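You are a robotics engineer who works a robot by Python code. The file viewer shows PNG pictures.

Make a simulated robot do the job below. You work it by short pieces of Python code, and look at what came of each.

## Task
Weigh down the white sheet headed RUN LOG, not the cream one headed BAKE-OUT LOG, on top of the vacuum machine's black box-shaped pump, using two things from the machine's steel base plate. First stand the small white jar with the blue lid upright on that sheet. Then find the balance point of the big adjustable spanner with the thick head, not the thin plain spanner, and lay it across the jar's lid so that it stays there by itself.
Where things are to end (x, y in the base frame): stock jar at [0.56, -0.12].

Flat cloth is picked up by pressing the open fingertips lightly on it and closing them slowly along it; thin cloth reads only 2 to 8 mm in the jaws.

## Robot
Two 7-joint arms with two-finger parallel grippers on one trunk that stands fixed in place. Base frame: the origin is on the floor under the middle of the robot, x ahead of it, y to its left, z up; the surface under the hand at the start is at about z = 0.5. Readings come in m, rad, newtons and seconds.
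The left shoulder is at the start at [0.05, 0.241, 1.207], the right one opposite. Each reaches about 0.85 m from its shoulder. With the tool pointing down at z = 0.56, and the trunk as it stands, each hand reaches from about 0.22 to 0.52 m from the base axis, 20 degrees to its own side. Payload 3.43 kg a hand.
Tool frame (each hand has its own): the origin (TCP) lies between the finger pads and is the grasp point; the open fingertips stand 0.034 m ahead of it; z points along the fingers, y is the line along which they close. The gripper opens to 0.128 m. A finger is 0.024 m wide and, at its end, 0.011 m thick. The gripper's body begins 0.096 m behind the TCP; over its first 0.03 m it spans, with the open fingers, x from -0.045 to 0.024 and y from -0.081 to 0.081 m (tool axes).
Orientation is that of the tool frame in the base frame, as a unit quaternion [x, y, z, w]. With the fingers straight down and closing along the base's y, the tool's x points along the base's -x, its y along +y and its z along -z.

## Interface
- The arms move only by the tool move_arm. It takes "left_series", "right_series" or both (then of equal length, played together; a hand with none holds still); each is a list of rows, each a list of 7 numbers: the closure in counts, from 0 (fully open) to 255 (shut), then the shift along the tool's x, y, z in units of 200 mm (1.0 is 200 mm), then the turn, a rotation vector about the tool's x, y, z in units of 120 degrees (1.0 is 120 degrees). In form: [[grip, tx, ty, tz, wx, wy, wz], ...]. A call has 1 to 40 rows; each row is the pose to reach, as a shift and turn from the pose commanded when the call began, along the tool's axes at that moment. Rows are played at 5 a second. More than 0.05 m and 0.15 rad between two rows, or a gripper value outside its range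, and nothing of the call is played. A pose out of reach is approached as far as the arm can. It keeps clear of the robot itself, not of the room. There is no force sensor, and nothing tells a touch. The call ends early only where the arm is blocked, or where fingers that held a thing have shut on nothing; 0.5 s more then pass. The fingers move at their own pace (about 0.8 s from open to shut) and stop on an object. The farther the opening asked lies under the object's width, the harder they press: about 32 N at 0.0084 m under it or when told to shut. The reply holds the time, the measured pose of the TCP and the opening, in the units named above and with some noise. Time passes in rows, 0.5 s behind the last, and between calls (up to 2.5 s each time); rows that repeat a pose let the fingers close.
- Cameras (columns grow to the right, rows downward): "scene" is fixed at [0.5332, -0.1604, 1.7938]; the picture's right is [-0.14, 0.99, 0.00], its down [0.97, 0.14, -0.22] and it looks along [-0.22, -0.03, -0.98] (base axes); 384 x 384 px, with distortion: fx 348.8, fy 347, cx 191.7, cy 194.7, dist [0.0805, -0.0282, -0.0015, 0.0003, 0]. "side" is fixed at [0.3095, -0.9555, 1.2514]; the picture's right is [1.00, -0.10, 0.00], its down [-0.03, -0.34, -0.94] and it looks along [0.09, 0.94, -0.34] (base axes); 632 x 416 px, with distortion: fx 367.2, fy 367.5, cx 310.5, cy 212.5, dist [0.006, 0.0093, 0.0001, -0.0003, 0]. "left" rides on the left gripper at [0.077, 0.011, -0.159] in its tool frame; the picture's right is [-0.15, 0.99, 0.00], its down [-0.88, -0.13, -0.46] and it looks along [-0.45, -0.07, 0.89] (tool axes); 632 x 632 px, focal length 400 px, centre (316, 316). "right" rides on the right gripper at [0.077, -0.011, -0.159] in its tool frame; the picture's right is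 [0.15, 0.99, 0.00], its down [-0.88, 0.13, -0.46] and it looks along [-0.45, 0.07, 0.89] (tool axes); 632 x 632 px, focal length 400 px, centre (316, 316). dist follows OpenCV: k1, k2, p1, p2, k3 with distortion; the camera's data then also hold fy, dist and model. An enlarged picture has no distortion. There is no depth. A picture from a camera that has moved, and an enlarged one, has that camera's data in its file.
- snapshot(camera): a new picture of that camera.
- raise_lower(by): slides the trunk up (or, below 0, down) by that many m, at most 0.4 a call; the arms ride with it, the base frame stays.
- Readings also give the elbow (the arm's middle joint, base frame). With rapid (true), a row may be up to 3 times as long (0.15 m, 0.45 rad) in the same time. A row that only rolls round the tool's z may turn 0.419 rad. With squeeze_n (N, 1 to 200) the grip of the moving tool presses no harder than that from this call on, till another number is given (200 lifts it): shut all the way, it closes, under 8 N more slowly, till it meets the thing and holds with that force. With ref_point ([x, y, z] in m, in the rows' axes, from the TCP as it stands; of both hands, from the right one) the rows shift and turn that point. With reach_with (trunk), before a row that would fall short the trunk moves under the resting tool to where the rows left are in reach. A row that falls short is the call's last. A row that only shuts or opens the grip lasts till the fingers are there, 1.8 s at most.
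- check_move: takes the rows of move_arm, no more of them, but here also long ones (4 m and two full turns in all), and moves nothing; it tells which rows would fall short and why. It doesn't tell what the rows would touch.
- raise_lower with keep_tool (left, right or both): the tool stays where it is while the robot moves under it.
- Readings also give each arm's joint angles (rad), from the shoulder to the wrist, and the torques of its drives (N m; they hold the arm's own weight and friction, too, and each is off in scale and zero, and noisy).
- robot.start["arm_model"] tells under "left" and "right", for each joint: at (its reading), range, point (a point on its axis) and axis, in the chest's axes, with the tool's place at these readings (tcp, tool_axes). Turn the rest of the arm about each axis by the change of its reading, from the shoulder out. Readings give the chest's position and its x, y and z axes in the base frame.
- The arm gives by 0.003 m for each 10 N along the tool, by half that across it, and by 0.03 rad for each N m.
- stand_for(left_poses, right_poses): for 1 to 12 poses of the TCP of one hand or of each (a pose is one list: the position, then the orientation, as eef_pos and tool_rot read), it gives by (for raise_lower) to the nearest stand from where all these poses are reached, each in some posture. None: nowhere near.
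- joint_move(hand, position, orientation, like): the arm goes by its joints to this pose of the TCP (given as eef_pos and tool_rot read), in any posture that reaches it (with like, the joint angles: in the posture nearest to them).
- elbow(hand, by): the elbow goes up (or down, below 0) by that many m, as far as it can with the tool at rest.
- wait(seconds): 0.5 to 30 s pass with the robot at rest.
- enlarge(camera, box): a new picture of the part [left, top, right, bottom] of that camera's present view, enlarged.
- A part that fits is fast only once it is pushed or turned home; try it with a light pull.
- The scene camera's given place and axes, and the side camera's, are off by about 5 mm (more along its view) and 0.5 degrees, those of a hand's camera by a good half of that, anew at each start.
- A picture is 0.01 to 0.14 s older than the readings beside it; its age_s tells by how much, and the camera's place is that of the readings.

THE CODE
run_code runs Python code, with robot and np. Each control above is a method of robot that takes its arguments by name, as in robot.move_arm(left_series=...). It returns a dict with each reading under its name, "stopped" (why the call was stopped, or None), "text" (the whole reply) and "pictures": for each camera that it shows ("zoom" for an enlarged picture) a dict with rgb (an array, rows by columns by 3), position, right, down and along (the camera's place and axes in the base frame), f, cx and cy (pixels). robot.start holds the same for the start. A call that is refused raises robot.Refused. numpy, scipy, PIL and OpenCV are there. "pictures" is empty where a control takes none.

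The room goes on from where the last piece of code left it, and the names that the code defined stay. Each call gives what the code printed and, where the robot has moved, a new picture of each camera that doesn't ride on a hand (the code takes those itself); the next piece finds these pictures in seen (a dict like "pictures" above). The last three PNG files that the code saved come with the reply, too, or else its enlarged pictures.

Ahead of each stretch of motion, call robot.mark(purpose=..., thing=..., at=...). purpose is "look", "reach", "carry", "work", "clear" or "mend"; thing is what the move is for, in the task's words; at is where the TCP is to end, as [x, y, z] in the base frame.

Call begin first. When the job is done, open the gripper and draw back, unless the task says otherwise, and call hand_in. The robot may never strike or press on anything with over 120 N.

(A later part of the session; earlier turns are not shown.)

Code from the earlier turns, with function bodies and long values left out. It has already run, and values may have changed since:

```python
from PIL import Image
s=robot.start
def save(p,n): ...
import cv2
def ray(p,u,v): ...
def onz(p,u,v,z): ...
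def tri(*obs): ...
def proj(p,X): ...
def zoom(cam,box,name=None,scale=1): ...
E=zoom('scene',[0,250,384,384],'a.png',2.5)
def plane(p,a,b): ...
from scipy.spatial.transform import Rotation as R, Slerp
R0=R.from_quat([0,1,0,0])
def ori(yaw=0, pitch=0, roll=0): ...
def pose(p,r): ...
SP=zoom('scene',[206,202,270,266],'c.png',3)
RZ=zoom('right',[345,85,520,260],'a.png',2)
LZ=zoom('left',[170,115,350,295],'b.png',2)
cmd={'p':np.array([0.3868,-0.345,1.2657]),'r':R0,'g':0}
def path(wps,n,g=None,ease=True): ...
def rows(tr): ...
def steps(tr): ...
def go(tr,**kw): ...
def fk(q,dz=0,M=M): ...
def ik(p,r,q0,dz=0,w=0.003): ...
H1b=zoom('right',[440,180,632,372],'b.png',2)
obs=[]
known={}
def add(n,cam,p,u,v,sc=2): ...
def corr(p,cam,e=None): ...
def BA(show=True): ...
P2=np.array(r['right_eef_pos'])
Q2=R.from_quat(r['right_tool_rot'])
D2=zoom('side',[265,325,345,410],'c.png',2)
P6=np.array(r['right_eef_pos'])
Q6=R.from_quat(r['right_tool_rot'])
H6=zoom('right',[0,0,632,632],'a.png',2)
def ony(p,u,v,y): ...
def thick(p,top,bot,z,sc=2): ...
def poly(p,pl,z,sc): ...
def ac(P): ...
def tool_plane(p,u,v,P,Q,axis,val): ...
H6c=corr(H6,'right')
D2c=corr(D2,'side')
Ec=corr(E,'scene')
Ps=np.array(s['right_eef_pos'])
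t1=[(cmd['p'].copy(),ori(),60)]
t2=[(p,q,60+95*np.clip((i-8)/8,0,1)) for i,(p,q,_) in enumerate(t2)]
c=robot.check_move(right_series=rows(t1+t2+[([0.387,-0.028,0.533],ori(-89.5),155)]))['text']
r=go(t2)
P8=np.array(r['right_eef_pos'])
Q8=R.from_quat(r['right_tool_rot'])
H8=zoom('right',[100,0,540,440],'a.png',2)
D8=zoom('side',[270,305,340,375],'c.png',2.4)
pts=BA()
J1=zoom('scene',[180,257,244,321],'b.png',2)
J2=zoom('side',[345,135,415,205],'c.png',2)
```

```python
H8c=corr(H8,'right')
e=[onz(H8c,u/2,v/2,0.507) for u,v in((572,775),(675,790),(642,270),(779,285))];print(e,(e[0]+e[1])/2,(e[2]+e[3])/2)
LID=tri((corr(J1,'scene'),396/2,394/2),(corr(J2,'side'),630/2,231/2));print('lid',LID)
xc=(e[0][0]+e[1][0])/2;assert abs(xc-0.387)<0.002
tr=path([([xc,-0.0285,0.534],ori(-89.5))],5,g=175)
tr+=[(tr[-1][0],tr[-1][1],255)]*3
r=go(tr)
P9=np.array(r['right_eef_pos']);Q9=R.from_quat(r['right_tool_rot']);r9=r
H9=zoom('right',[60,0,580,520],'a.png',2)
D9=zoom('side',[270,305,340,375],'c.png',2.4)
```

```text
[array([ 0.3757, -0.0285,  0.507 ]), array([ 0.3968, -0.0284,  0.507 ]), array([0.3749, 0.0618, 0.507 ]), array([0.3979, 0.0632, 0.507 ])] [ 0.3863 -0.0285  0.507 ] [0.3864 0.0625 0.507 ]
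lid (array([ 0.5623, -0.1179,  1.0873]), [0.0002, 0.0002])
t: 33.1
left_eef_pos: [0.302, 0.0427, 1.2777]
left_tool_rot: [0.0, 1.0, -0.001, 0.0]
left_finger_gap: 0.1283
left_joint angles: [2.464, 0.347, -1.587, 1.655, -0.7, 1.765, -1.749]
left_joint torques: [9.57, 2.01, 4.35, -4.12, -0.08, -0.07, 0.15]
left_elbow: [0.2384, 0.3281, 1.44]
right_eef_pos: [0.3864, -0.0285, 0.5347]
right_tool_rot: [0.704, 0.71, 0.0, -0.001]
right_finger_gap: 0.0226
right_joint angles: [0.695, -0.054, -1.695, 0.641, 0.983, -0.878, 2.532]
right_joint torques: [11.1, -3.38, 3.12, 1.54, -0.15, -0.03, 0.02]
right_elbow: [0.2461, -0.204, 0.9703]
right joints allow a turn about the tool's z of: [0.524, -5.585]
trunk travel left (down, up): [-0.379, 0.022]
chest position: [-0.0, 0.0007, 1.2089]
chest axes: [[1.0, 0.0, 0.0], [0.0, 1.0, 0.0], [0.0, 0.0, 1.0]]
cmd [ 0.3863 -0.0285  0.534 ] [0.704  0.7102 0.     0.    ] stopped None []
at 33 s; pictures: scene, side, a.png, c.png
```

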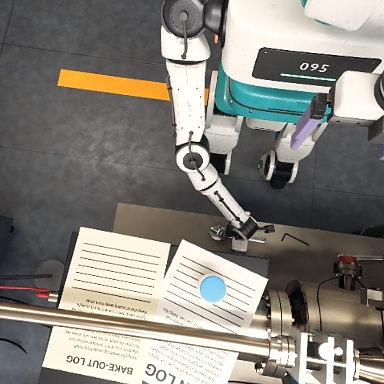

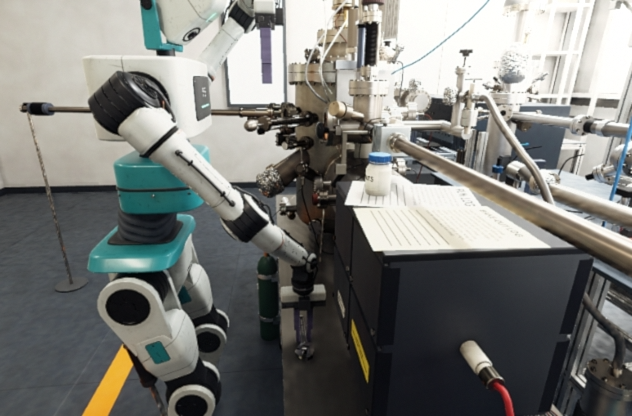

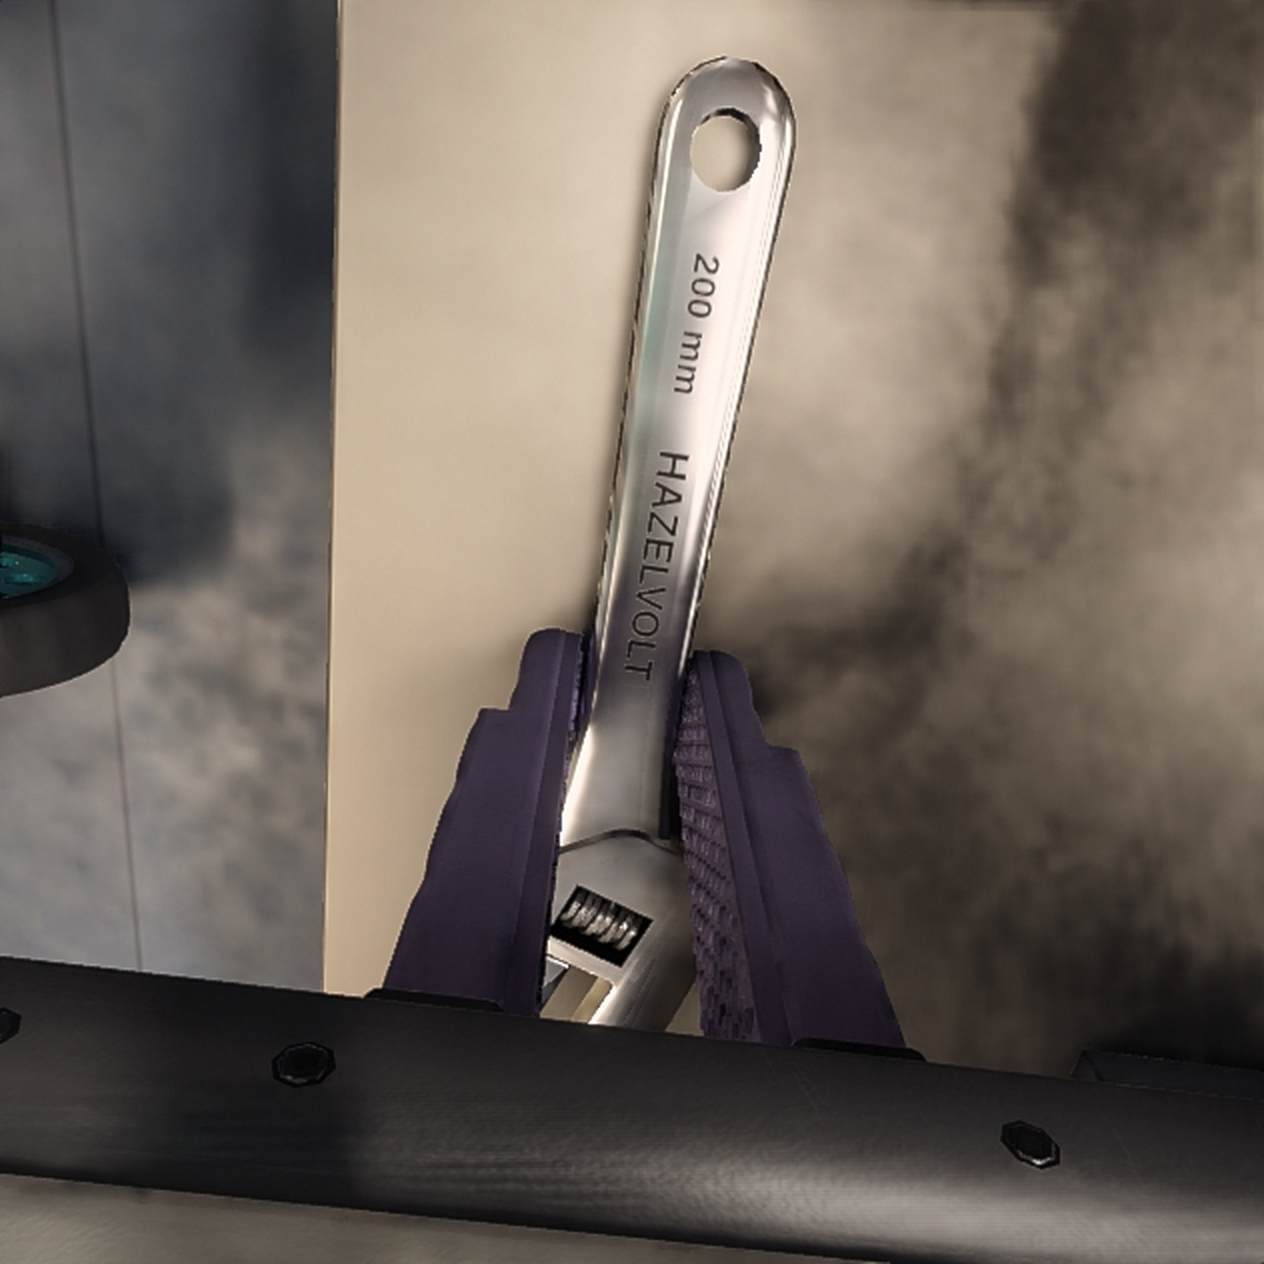

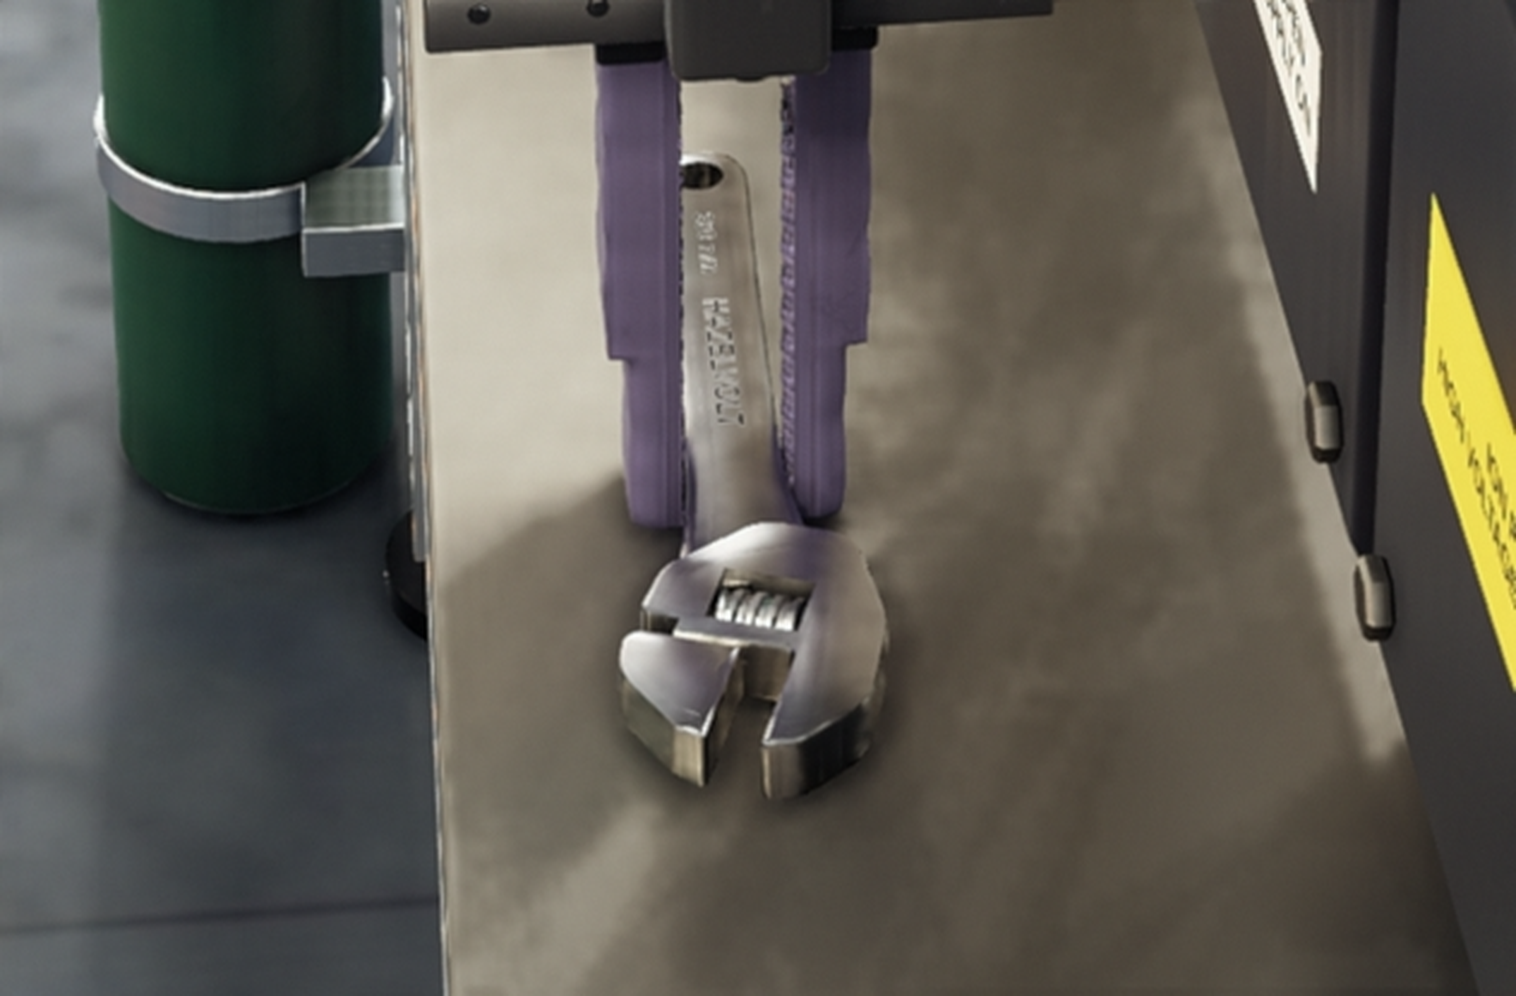

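```python
robot.mark(purpose='carry',thing='big adjustable spanner',at=[0.561,-0.104,1.122])
r=go(path([(cmd['p']+[-0.001,0,0.025],cmd['r'])],5));r10=r
P10=np.array(r['right_eef_pos']);Q10=R.from_quat(r['right_tool_rot'])
H10=zoom('right',[60,0,580,520],'a.png',2)
D10=zoom('side',[270,305,340,375],'c.png',2.4)
```

```text
t: 34.4
left_eef_pos: [0.3022, 0.0426, 1.2777]
left_tool_rot: [0.0, 1.0, -0.001, 0.0]
left_finger_gap: 0.1283
left_joint angles: [2.464, 0.347, -1.587, 1.653, -0.698, 1.765, -1.749]
left_joint torques: [9.43, 1.64, 4.47, -4.25, -0.06, -0.06, 0.18]
left_elbow: [0.2372, 0.3282, 1.4372]
right_eef_pos: [0.3866, -0.029, 0.5592]
right_tool_rot: [0.704, 0.71, 0.001, 0.0]
right_finger_gap: 0.0226
right_joint angles: [0.756, 0.03, -1.738, 0.845, 0.977, -0.944, 2.646]
right_joint torques: [11.94, -3.27, 4.6, 2.02, 0.06, -0.09, -0.02]
right_elbow: [0.2606, -0.2308, 0.9803]
right joints allow a turn about the tool's z of: [0.349, -5.76]
trunk travel left (down, up): [-0.379, 0.022]
chest position: [0.0001, 0.0007, 1.2084]
chest axes: [[1.0, 0.0, -0.0001], [0.0, 1.0, 0.0], [0.0001, 0.0, 1.0]]
cmd [ 0.3853 -0.0285  0.559 ] [0.704  0.7102 0.     0.    ] stopped None []
at 34 s; pictures: scene, side, a.png, c.png
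```

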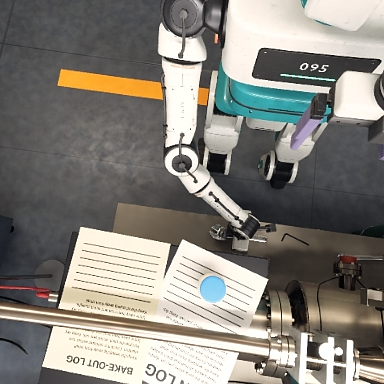

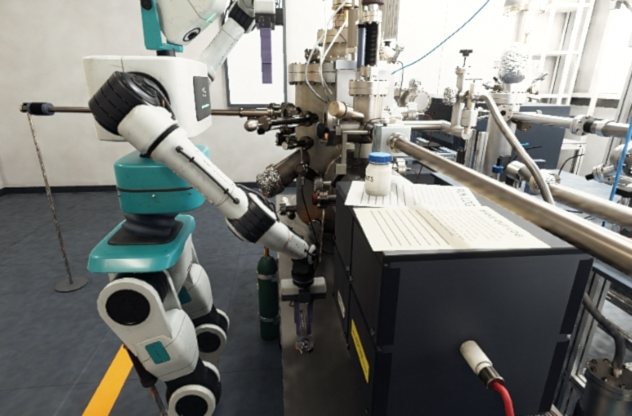

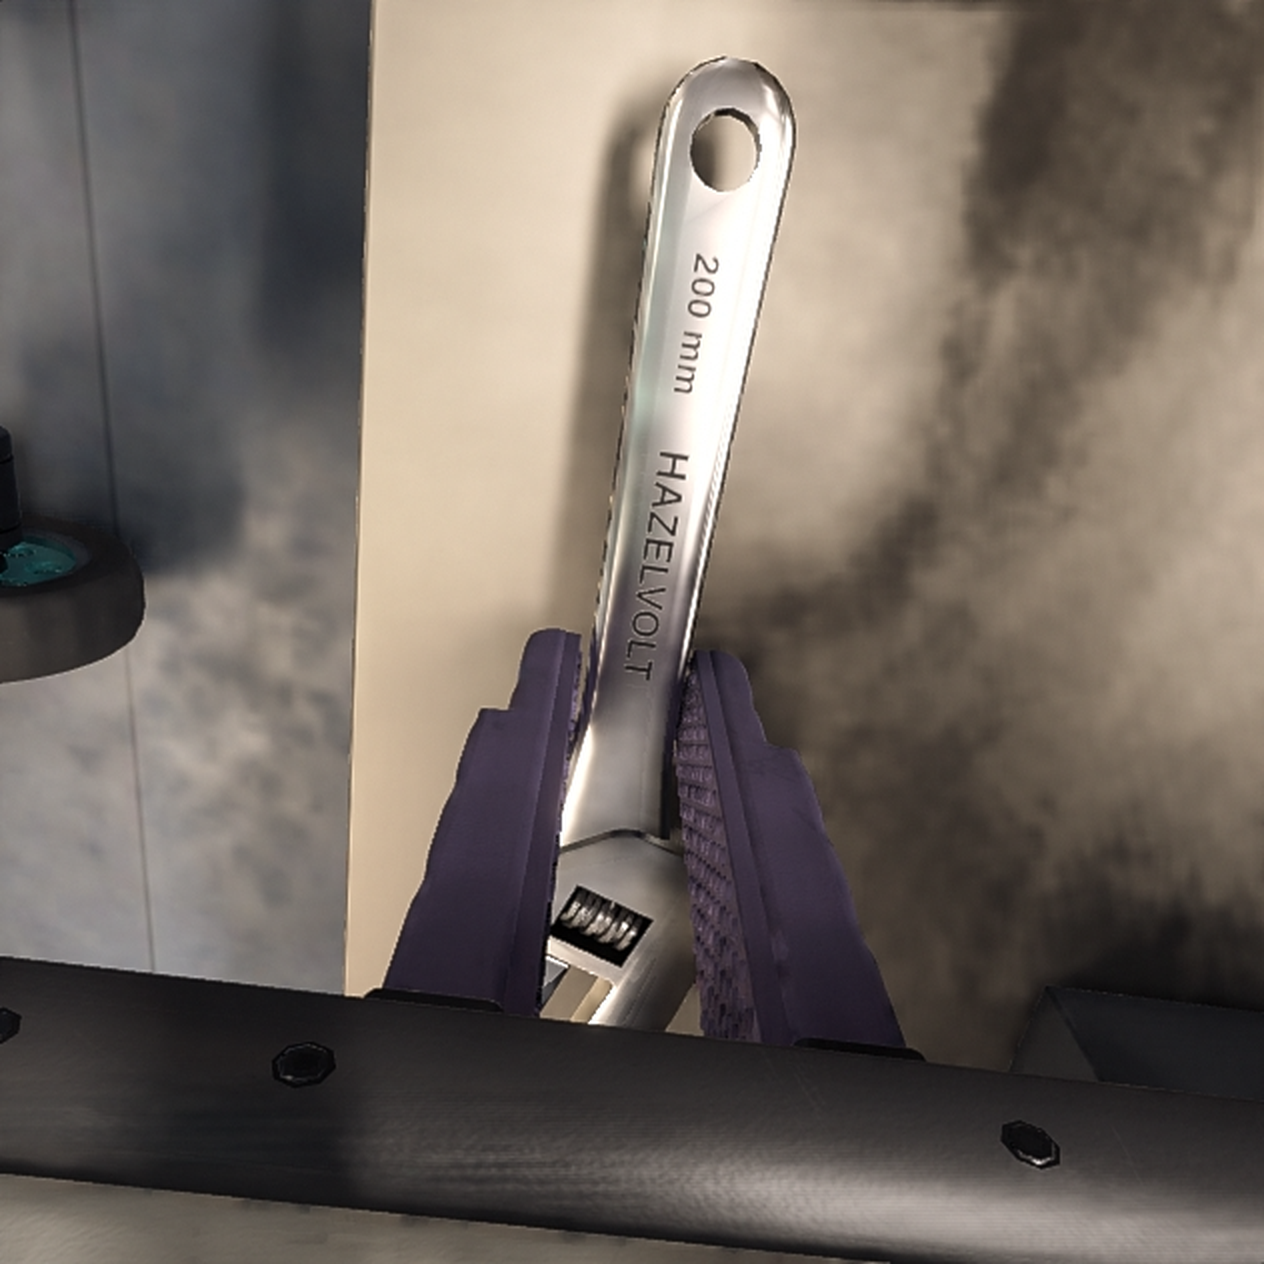

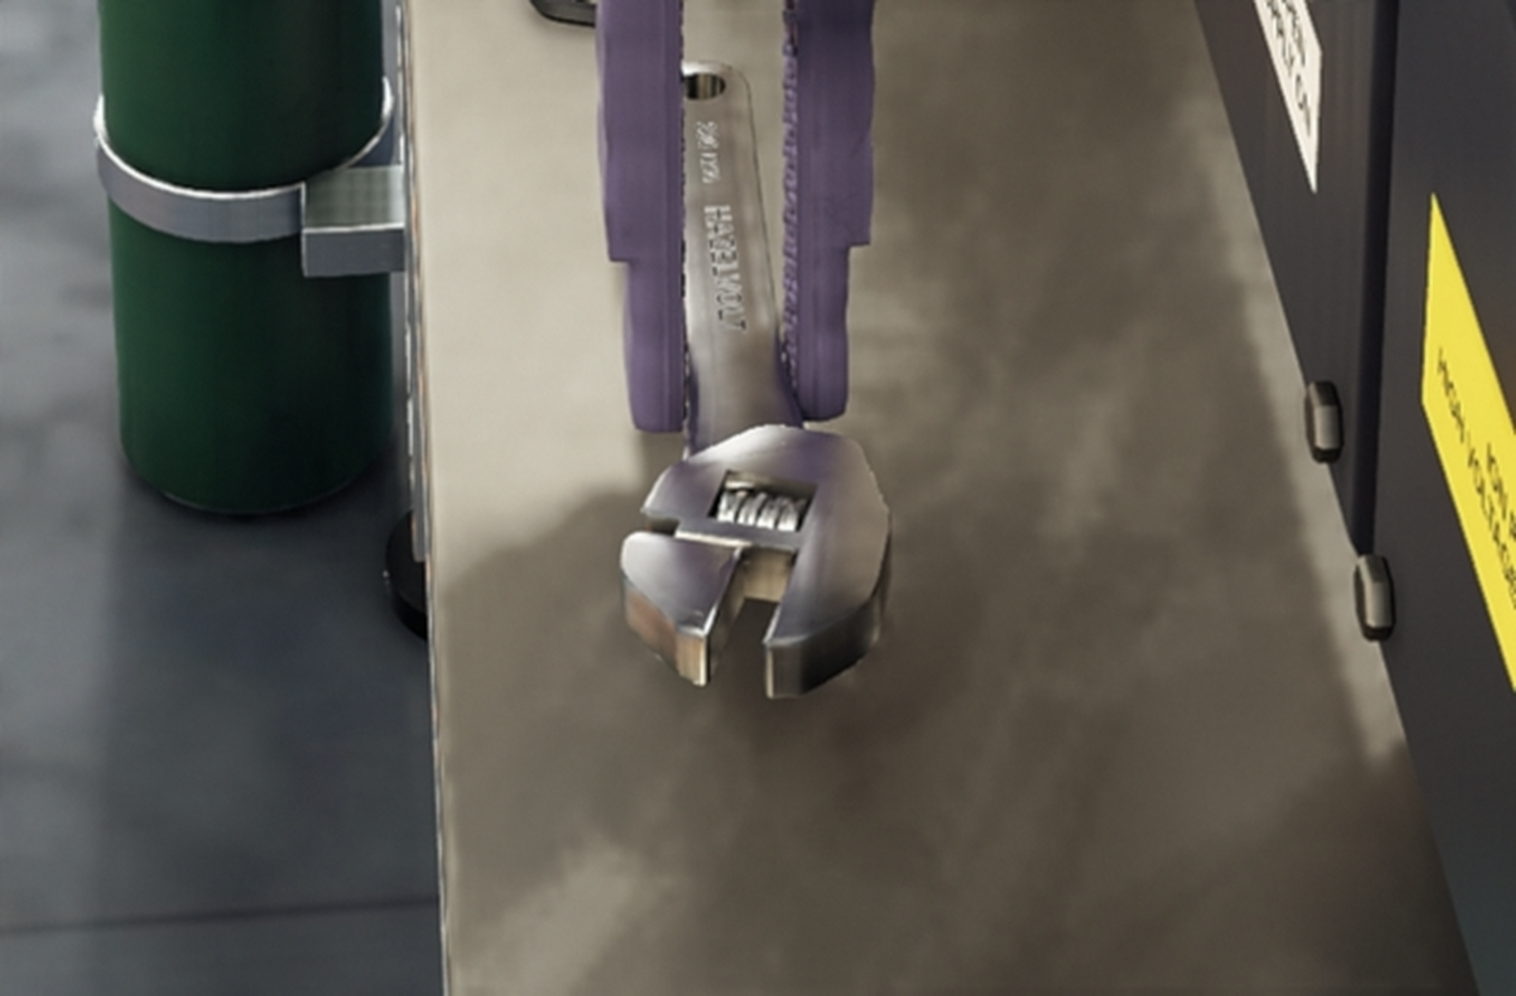

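```python
o=cmd['r']
tr=path([([0.372,-0.075,0.72],o),([0.365,-0.16,0.95],o),([0.385,-0.165,1.08],o),([0.46,-0.14,1.15],o),([0.545,-0.109,1.155],o),([0.561,-0.104,1.137],o)],32)
print(steps(tr));c=robot.check_move(right_series=rows(tr+[([0.561,-0.104,1.12],o,255),([0.561,-0.104,1.17],o,255)]))['text'];print(c)
assert c.startswith('every')
r=go(tr);r11=r
P11=np.array(r['right_eef_pos']);Q11=R.from_quat(r['right_tool_rot'])
H11=zoom('right',[60,0,580,520],'a.png',2)
D11=zoom('side',[355,128,405,178],'c.png',2)
L11=zoom('left',[140,300,380,470],'b.png',1.5)
```

```text
(np.float64(0.03596082606828733), 0.0)
every row is in reach
t: 41.3
left_eef_pos: [0.3022, 0.0426, 1.2777]
left_tool_rot: [0.0, 1.0, -0.001, 0.0]
left_finger_gap: 0.1283
left_joint angles: [2.464, 0.346, -1.585, 1.651, -0.698, 1.766, -1.751]
left_joint torques: [9.36, 2.36, 4.53, -4.2, -0.07, -0.07, 0.17]
left_elbow: [0.2372, 0.3282, 1.4372]
right_eef_pos: [0.561, -0.1035, 1.137]
right_tool_rot: [0.704, 0.71, 0.001, 0.0]
right_finger_gap: 0.0227
right_joint angles: [1.925, 0.237, -1.655, 0.995, 1.861, -1.756, 2.334]
right_joint torques: [17.18, 0.28, 6.68, -1.78, 0.01, -0.16, -0.03]
right_elbow: [0.3374, -0.2948, 1.3128]
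right joints allow a turn about the tool's z of: [0.698, -5.236]
trunk travel left (down, up): [-0.379, 0.022]
chest position: [-0.0003, -0.0013, 1.2088]
chest axes: [[1.0, 0.0, -0.0002], [0.0, 1.0, 0.0001], [0.0002, -0.0001, 1.0]]
cmd [ 0.561 -0.104  1.137] [0.704  0.7102 0.     0.    ] stopped None []
at 41 s; pictures: scene, side, a.png, c.png, b.png
```

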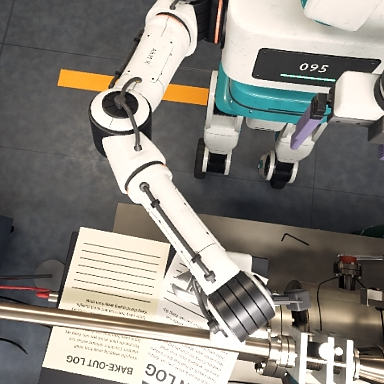

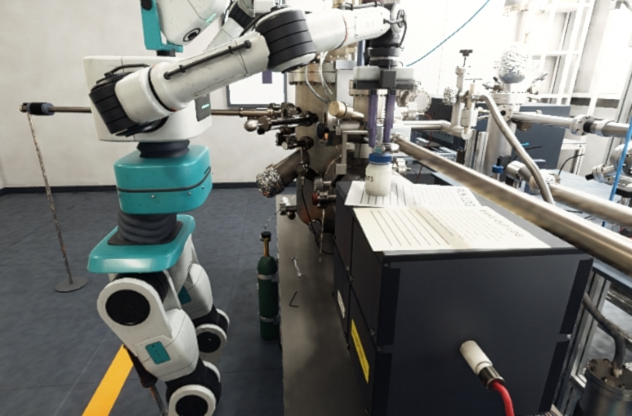

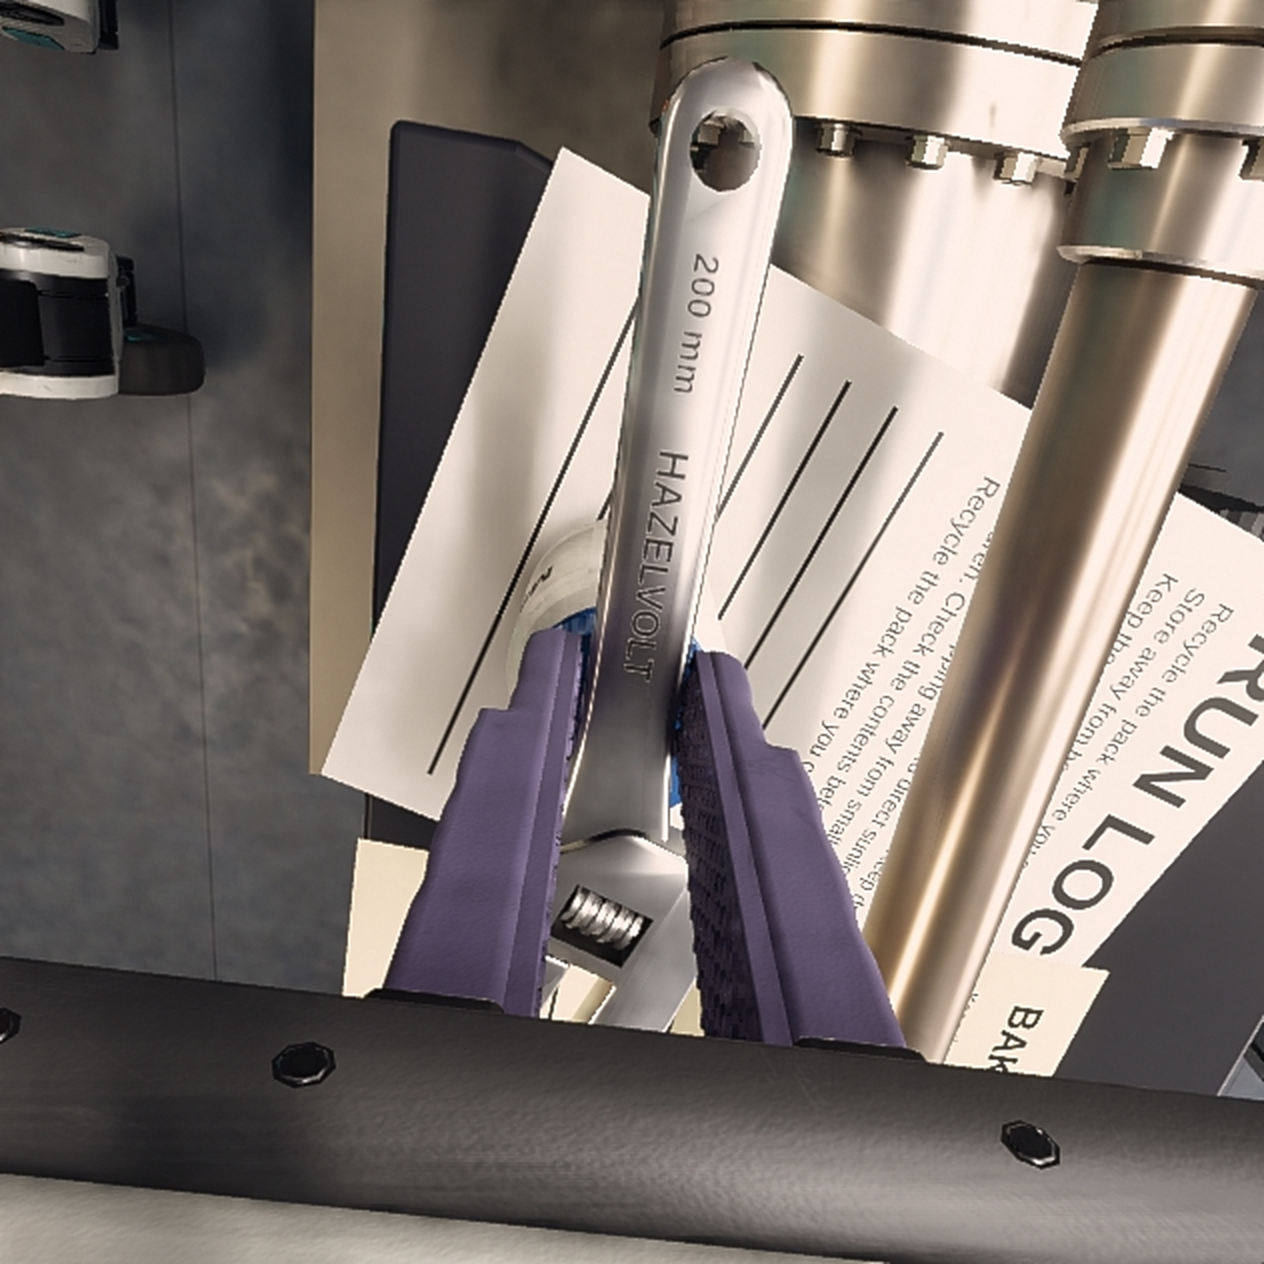

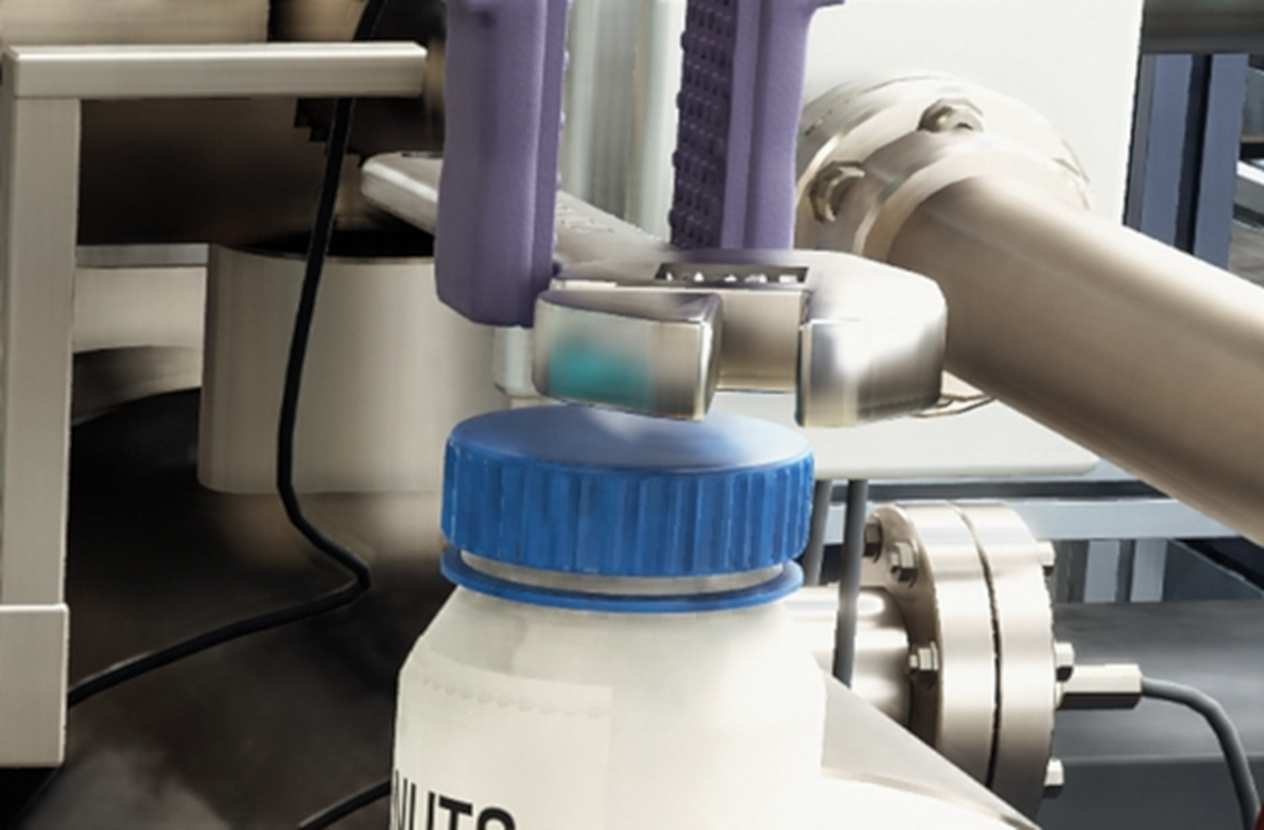

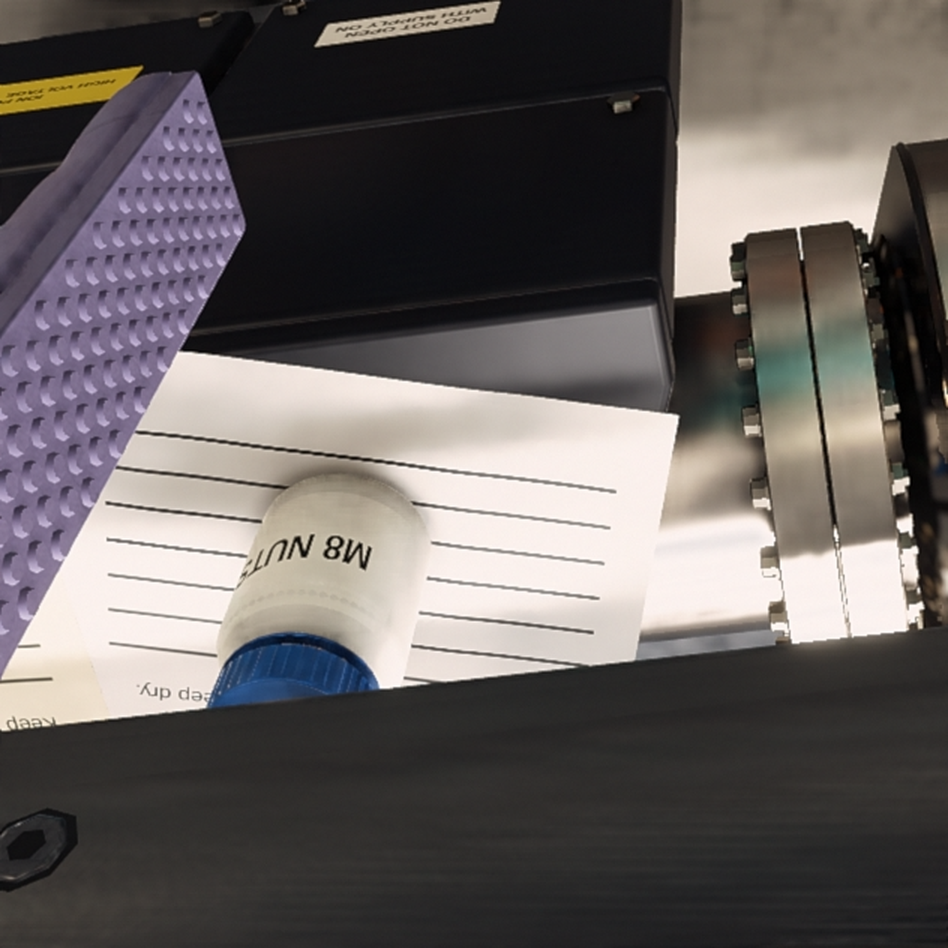

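```python
Hc11=corr(H11,'right');Dc11=corr(D11,'side')
print('sheet corners pred',proj(Hc11,pts['wc1'])*2,(321,774),proj(Hc11,pts['wc2'])*2,(562,146),proj(Hc11,pts['l1a'])*2,(430,773))
print('lid pred',proj(Dc11,LID[0])*2,'seen (628,437)')
for t in ((-0.012,-0.01135),(-0.012,-0.0224),(0.012,-0.0224),(-0.012,0.01135)): print(t,proj(Dc11,P11+Q11.apply([*t,0.034]))*2)
def moved(X): return P11+Q11.apply(Q9.inv().apply(X-P9))
for n in('w1','w2','w3','w4'): print(n,proj(Dc11,moved(pts[n]))*2)
print('tip z',ony(Dc11,530/2,326/2,P11[1]-0.012),'lid z',ony(Dc11,628/2,437/2,-0.118))
COM=np.array([0.387,-0.043,0.506]);print('com now',moved(COM))
im=np.array(Image.fromarray(H11['rgb'].astype(np.uint8)).resize((1896,1896),Image.LANCZOS))
for rad,z,col in((0.0255,1.087,(255,0,0)),(0.03,0.993,(0,255,0)),(0.0255,1.068,(255,255,0))):
    for a in np.linspace(0,6.28,90):
        u,v=proj(Hc11,[LID[0][0]+rad*np.cos(a),LID[0][1]+rad*np.sin(a),z])*3+1;cv2.circle(im,(int(u),int(v)),1,col,-1)
Image.fromarray(im[700:1400,600:1300]).resize((1050,1050)).save('a.png')
```

```text
sheet corners pred [318.1951 772.168 ] (321, 774) [558.1785 141.1412] (562, 146) [427.2048 772.2653] (430, 773)
lid pred [630.1779 438.5472] seen (628,437)
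(-0.012, -0.01135) [546.8973 326.4808]
(-0.012, -0.0224) [470.7104 327.7672]
(0.012, -0.0224) [427.2396 299.2779]
(-0.012, 0.01135) [702.7692 323.8489]
w1 [643.3539 291.1336]
w2 [647.6585 272.6157]
w3 [793.244  277.3211]
w4 [790.0242 293.6718]
tip z [ 0.5474 -0.1155  1.1031] lid z [ 0.562  -0.118   1.0876]
com now [ 0.5617 -0.118   1.1083]
at 41 s; pictures: a.png
```

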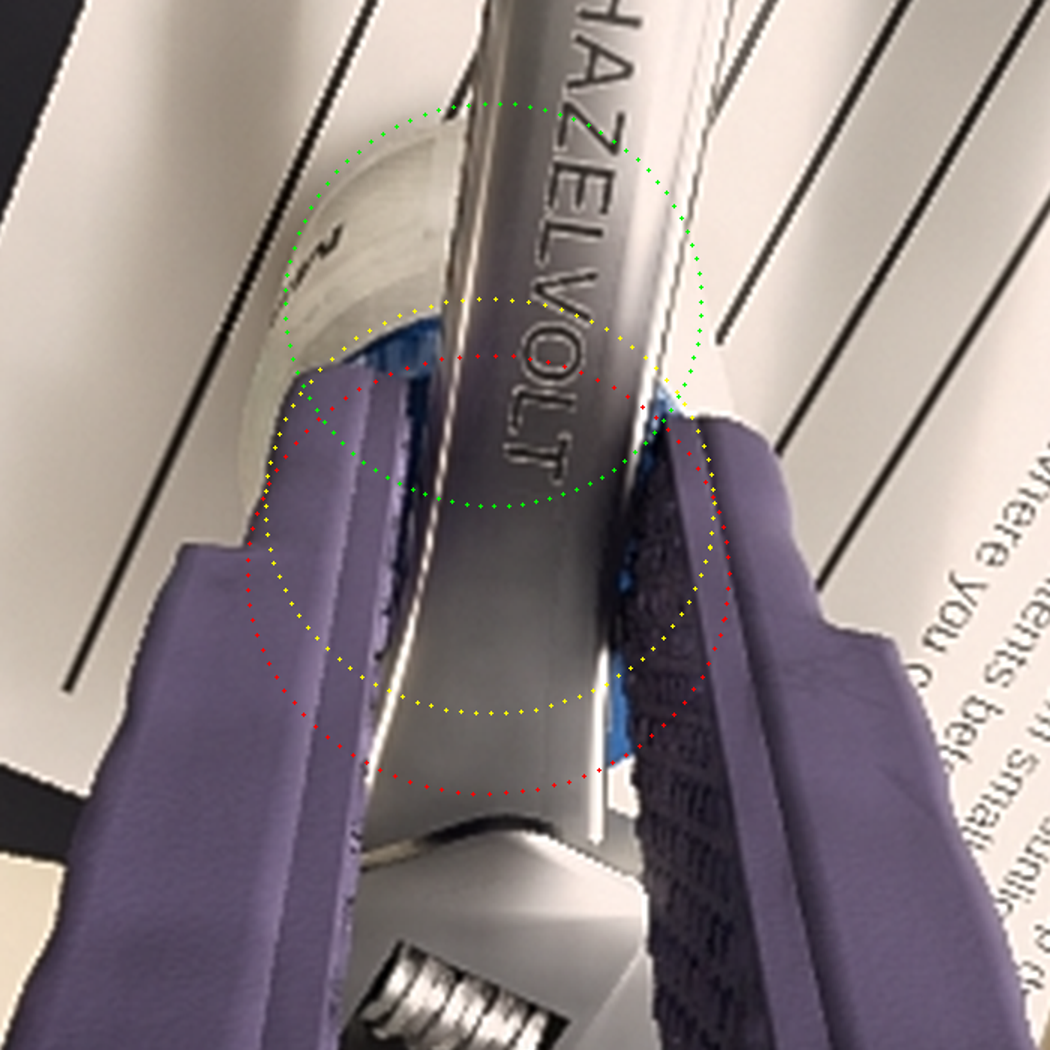

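```python
o=cmd['r']
tr=[(np.array([0.561,-0.1045,z]),o,255) for z in(1.1345,1.130,1.126,1.1235,1.122)]
r=go(tr);r12=r
H12=zoom('right',[60,0,580,520],'a.png',1.5)
D12=zoom('side',[355,128,405,178],'c.png',2)
```

```text
t: 42.5
left_eef_pos: [0.3024, 0.0427, 1.2776]
left_tool_rot: [0.0, 1.0, -0.001, 0.0]
left_finger_gap: 0.1283
left_joint angles: [2.464, 0.347, -1.585, 1.651, -0.698, 1.766, -1.751]
left_joint torques: [9.34, 1.61, 4.57, -4.36, -0.08, -0.06, 0.17]
left_elbow: [0.2372, 0.3282, 1.4372]
right_eef_pos: [0.5607, -0.1034, 1.1233]
right_tool_rot: [0.704, 0.71, 0.0, -0.001]
right_finger_gap: 0.0227
right_joint angles: [1.902, 0.257, -1.656, 1.038, 1.85, -1.731, 2.353]
right_joint torques: [16.79, 0.17, 6.61, -1.68, -0.13, 0.02, 0.0]
right_elbow: [0.3411, -0.2992, 1.3048]
right joints allow a turn about the tool's z of: [0.698, -5.236]
trunk travel left (down, up): [-0.379, 0.022]
chest position: [-0.0002, -0.0012, 1.2088]
chest axes: [[1.0, 0.0, -0.0003], [0.0, 1.0, 0.0], [0.0003, 0.0, 1.0]]
cmd [ 0.561  -0.1045  1.122 ] [0.704  0.7102 0.     0.    ] stopped None []
at 43 s; pictures: scene, side, a.png, c.png
```

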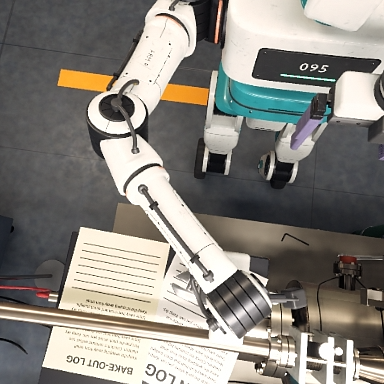

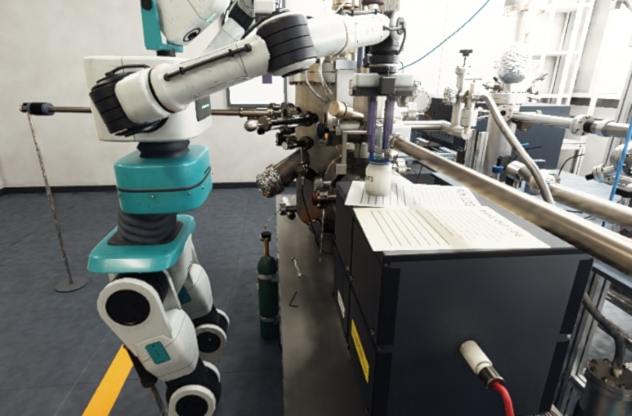

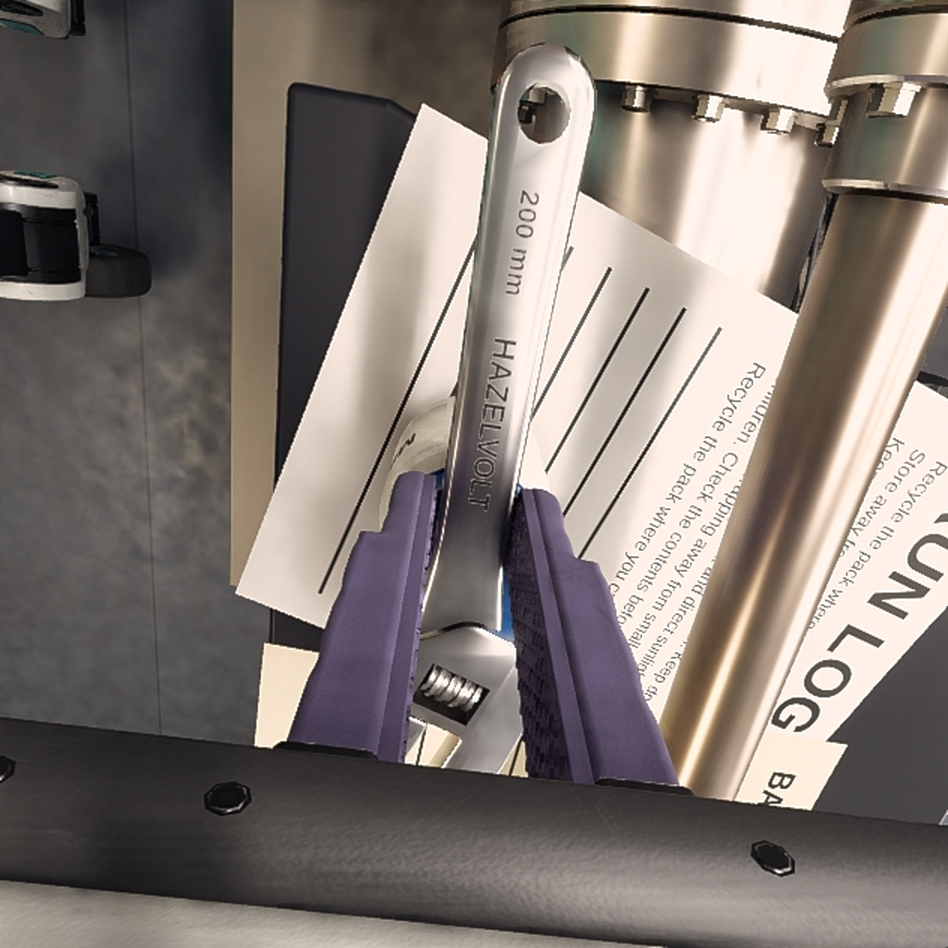

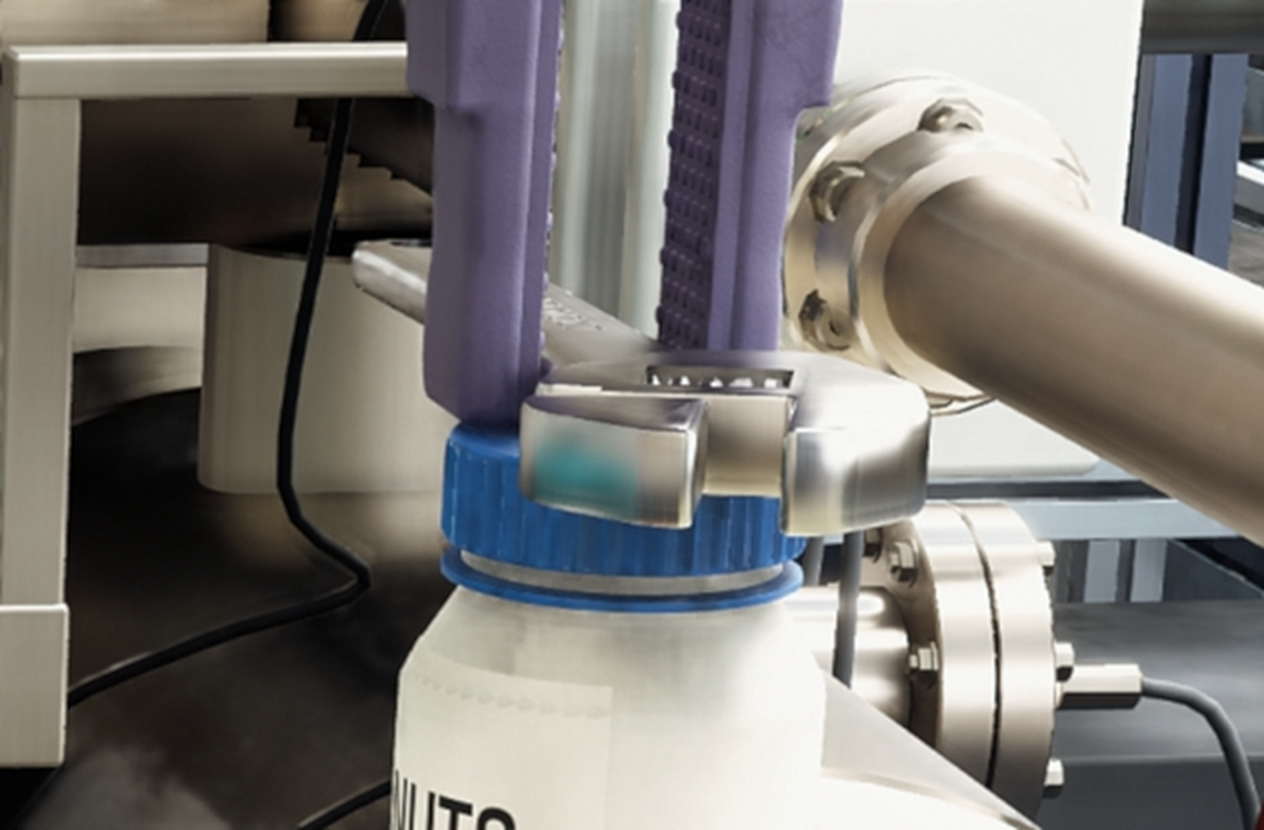

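```python
o=cmd['r'];p=np.array([0.561,-0.1045,1.1213])
robot.mark(purpose='clear',thing='big adjustable spanner',at=[0.561,-0.104,1.122])
r=go([(p,o,255),(p,o,205),(p,o,170)]);r13=r
H13=zoom('right',[60,0,580,520],'a.png',2)
D13=zoom('side',[355,128,405,178],'c.png',2)
```

```text
t: 43.4
left_eef_pos: [0.3018, 0.0427, 1.2777]
left_tool_rot: [0.0, 1.0, -0.001, 0.001]
left_finger_gap: 0.1283
left_joint angles: [2.464, 0.347, -1.585, 1.651, -0.698, 1.766, -1.751]
left_joint torques: [9.49, 2.08, 4.42, -4.18, -0.06, -0.03, 0.17]
left_elbow: [0.2372, 0.3282, 1.4372]
right_eef_pos: [0.5606, -0.1035, 1.1228]
right_tool_rot: [0.704, 0.71, 0.0, -0.001]
right_finger_gap: 0.0427
right_joint angles: [1.901, 0.257, -1.656, 1.038, 1.848, -1.731, 2.353]
right_joint torques: [14.89, -0.12, 5.45, -1.43, 0.0, 0.01, -0.01]
right_elbow: [0.3414, -0.301, 1.3048]
right joints allow a turn about the tool's z of: [0.698, -5.236]
trunk travel left (down, up): [-0.379, 0.022]
chest position: [-0.0007, -0.0012, 1.2089]
chest axes: [[1.0, 0.0, 0.0002], [0.0, 1.0, 0.0], [-0.0002, 0.0, 1.0]]
cmd [ 0.561  -0.1045  1.1213] [0.704  0.7102 0.     0.    ] stopped None []
at 44 s; pictures: scene, side, a.png, c.png
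```

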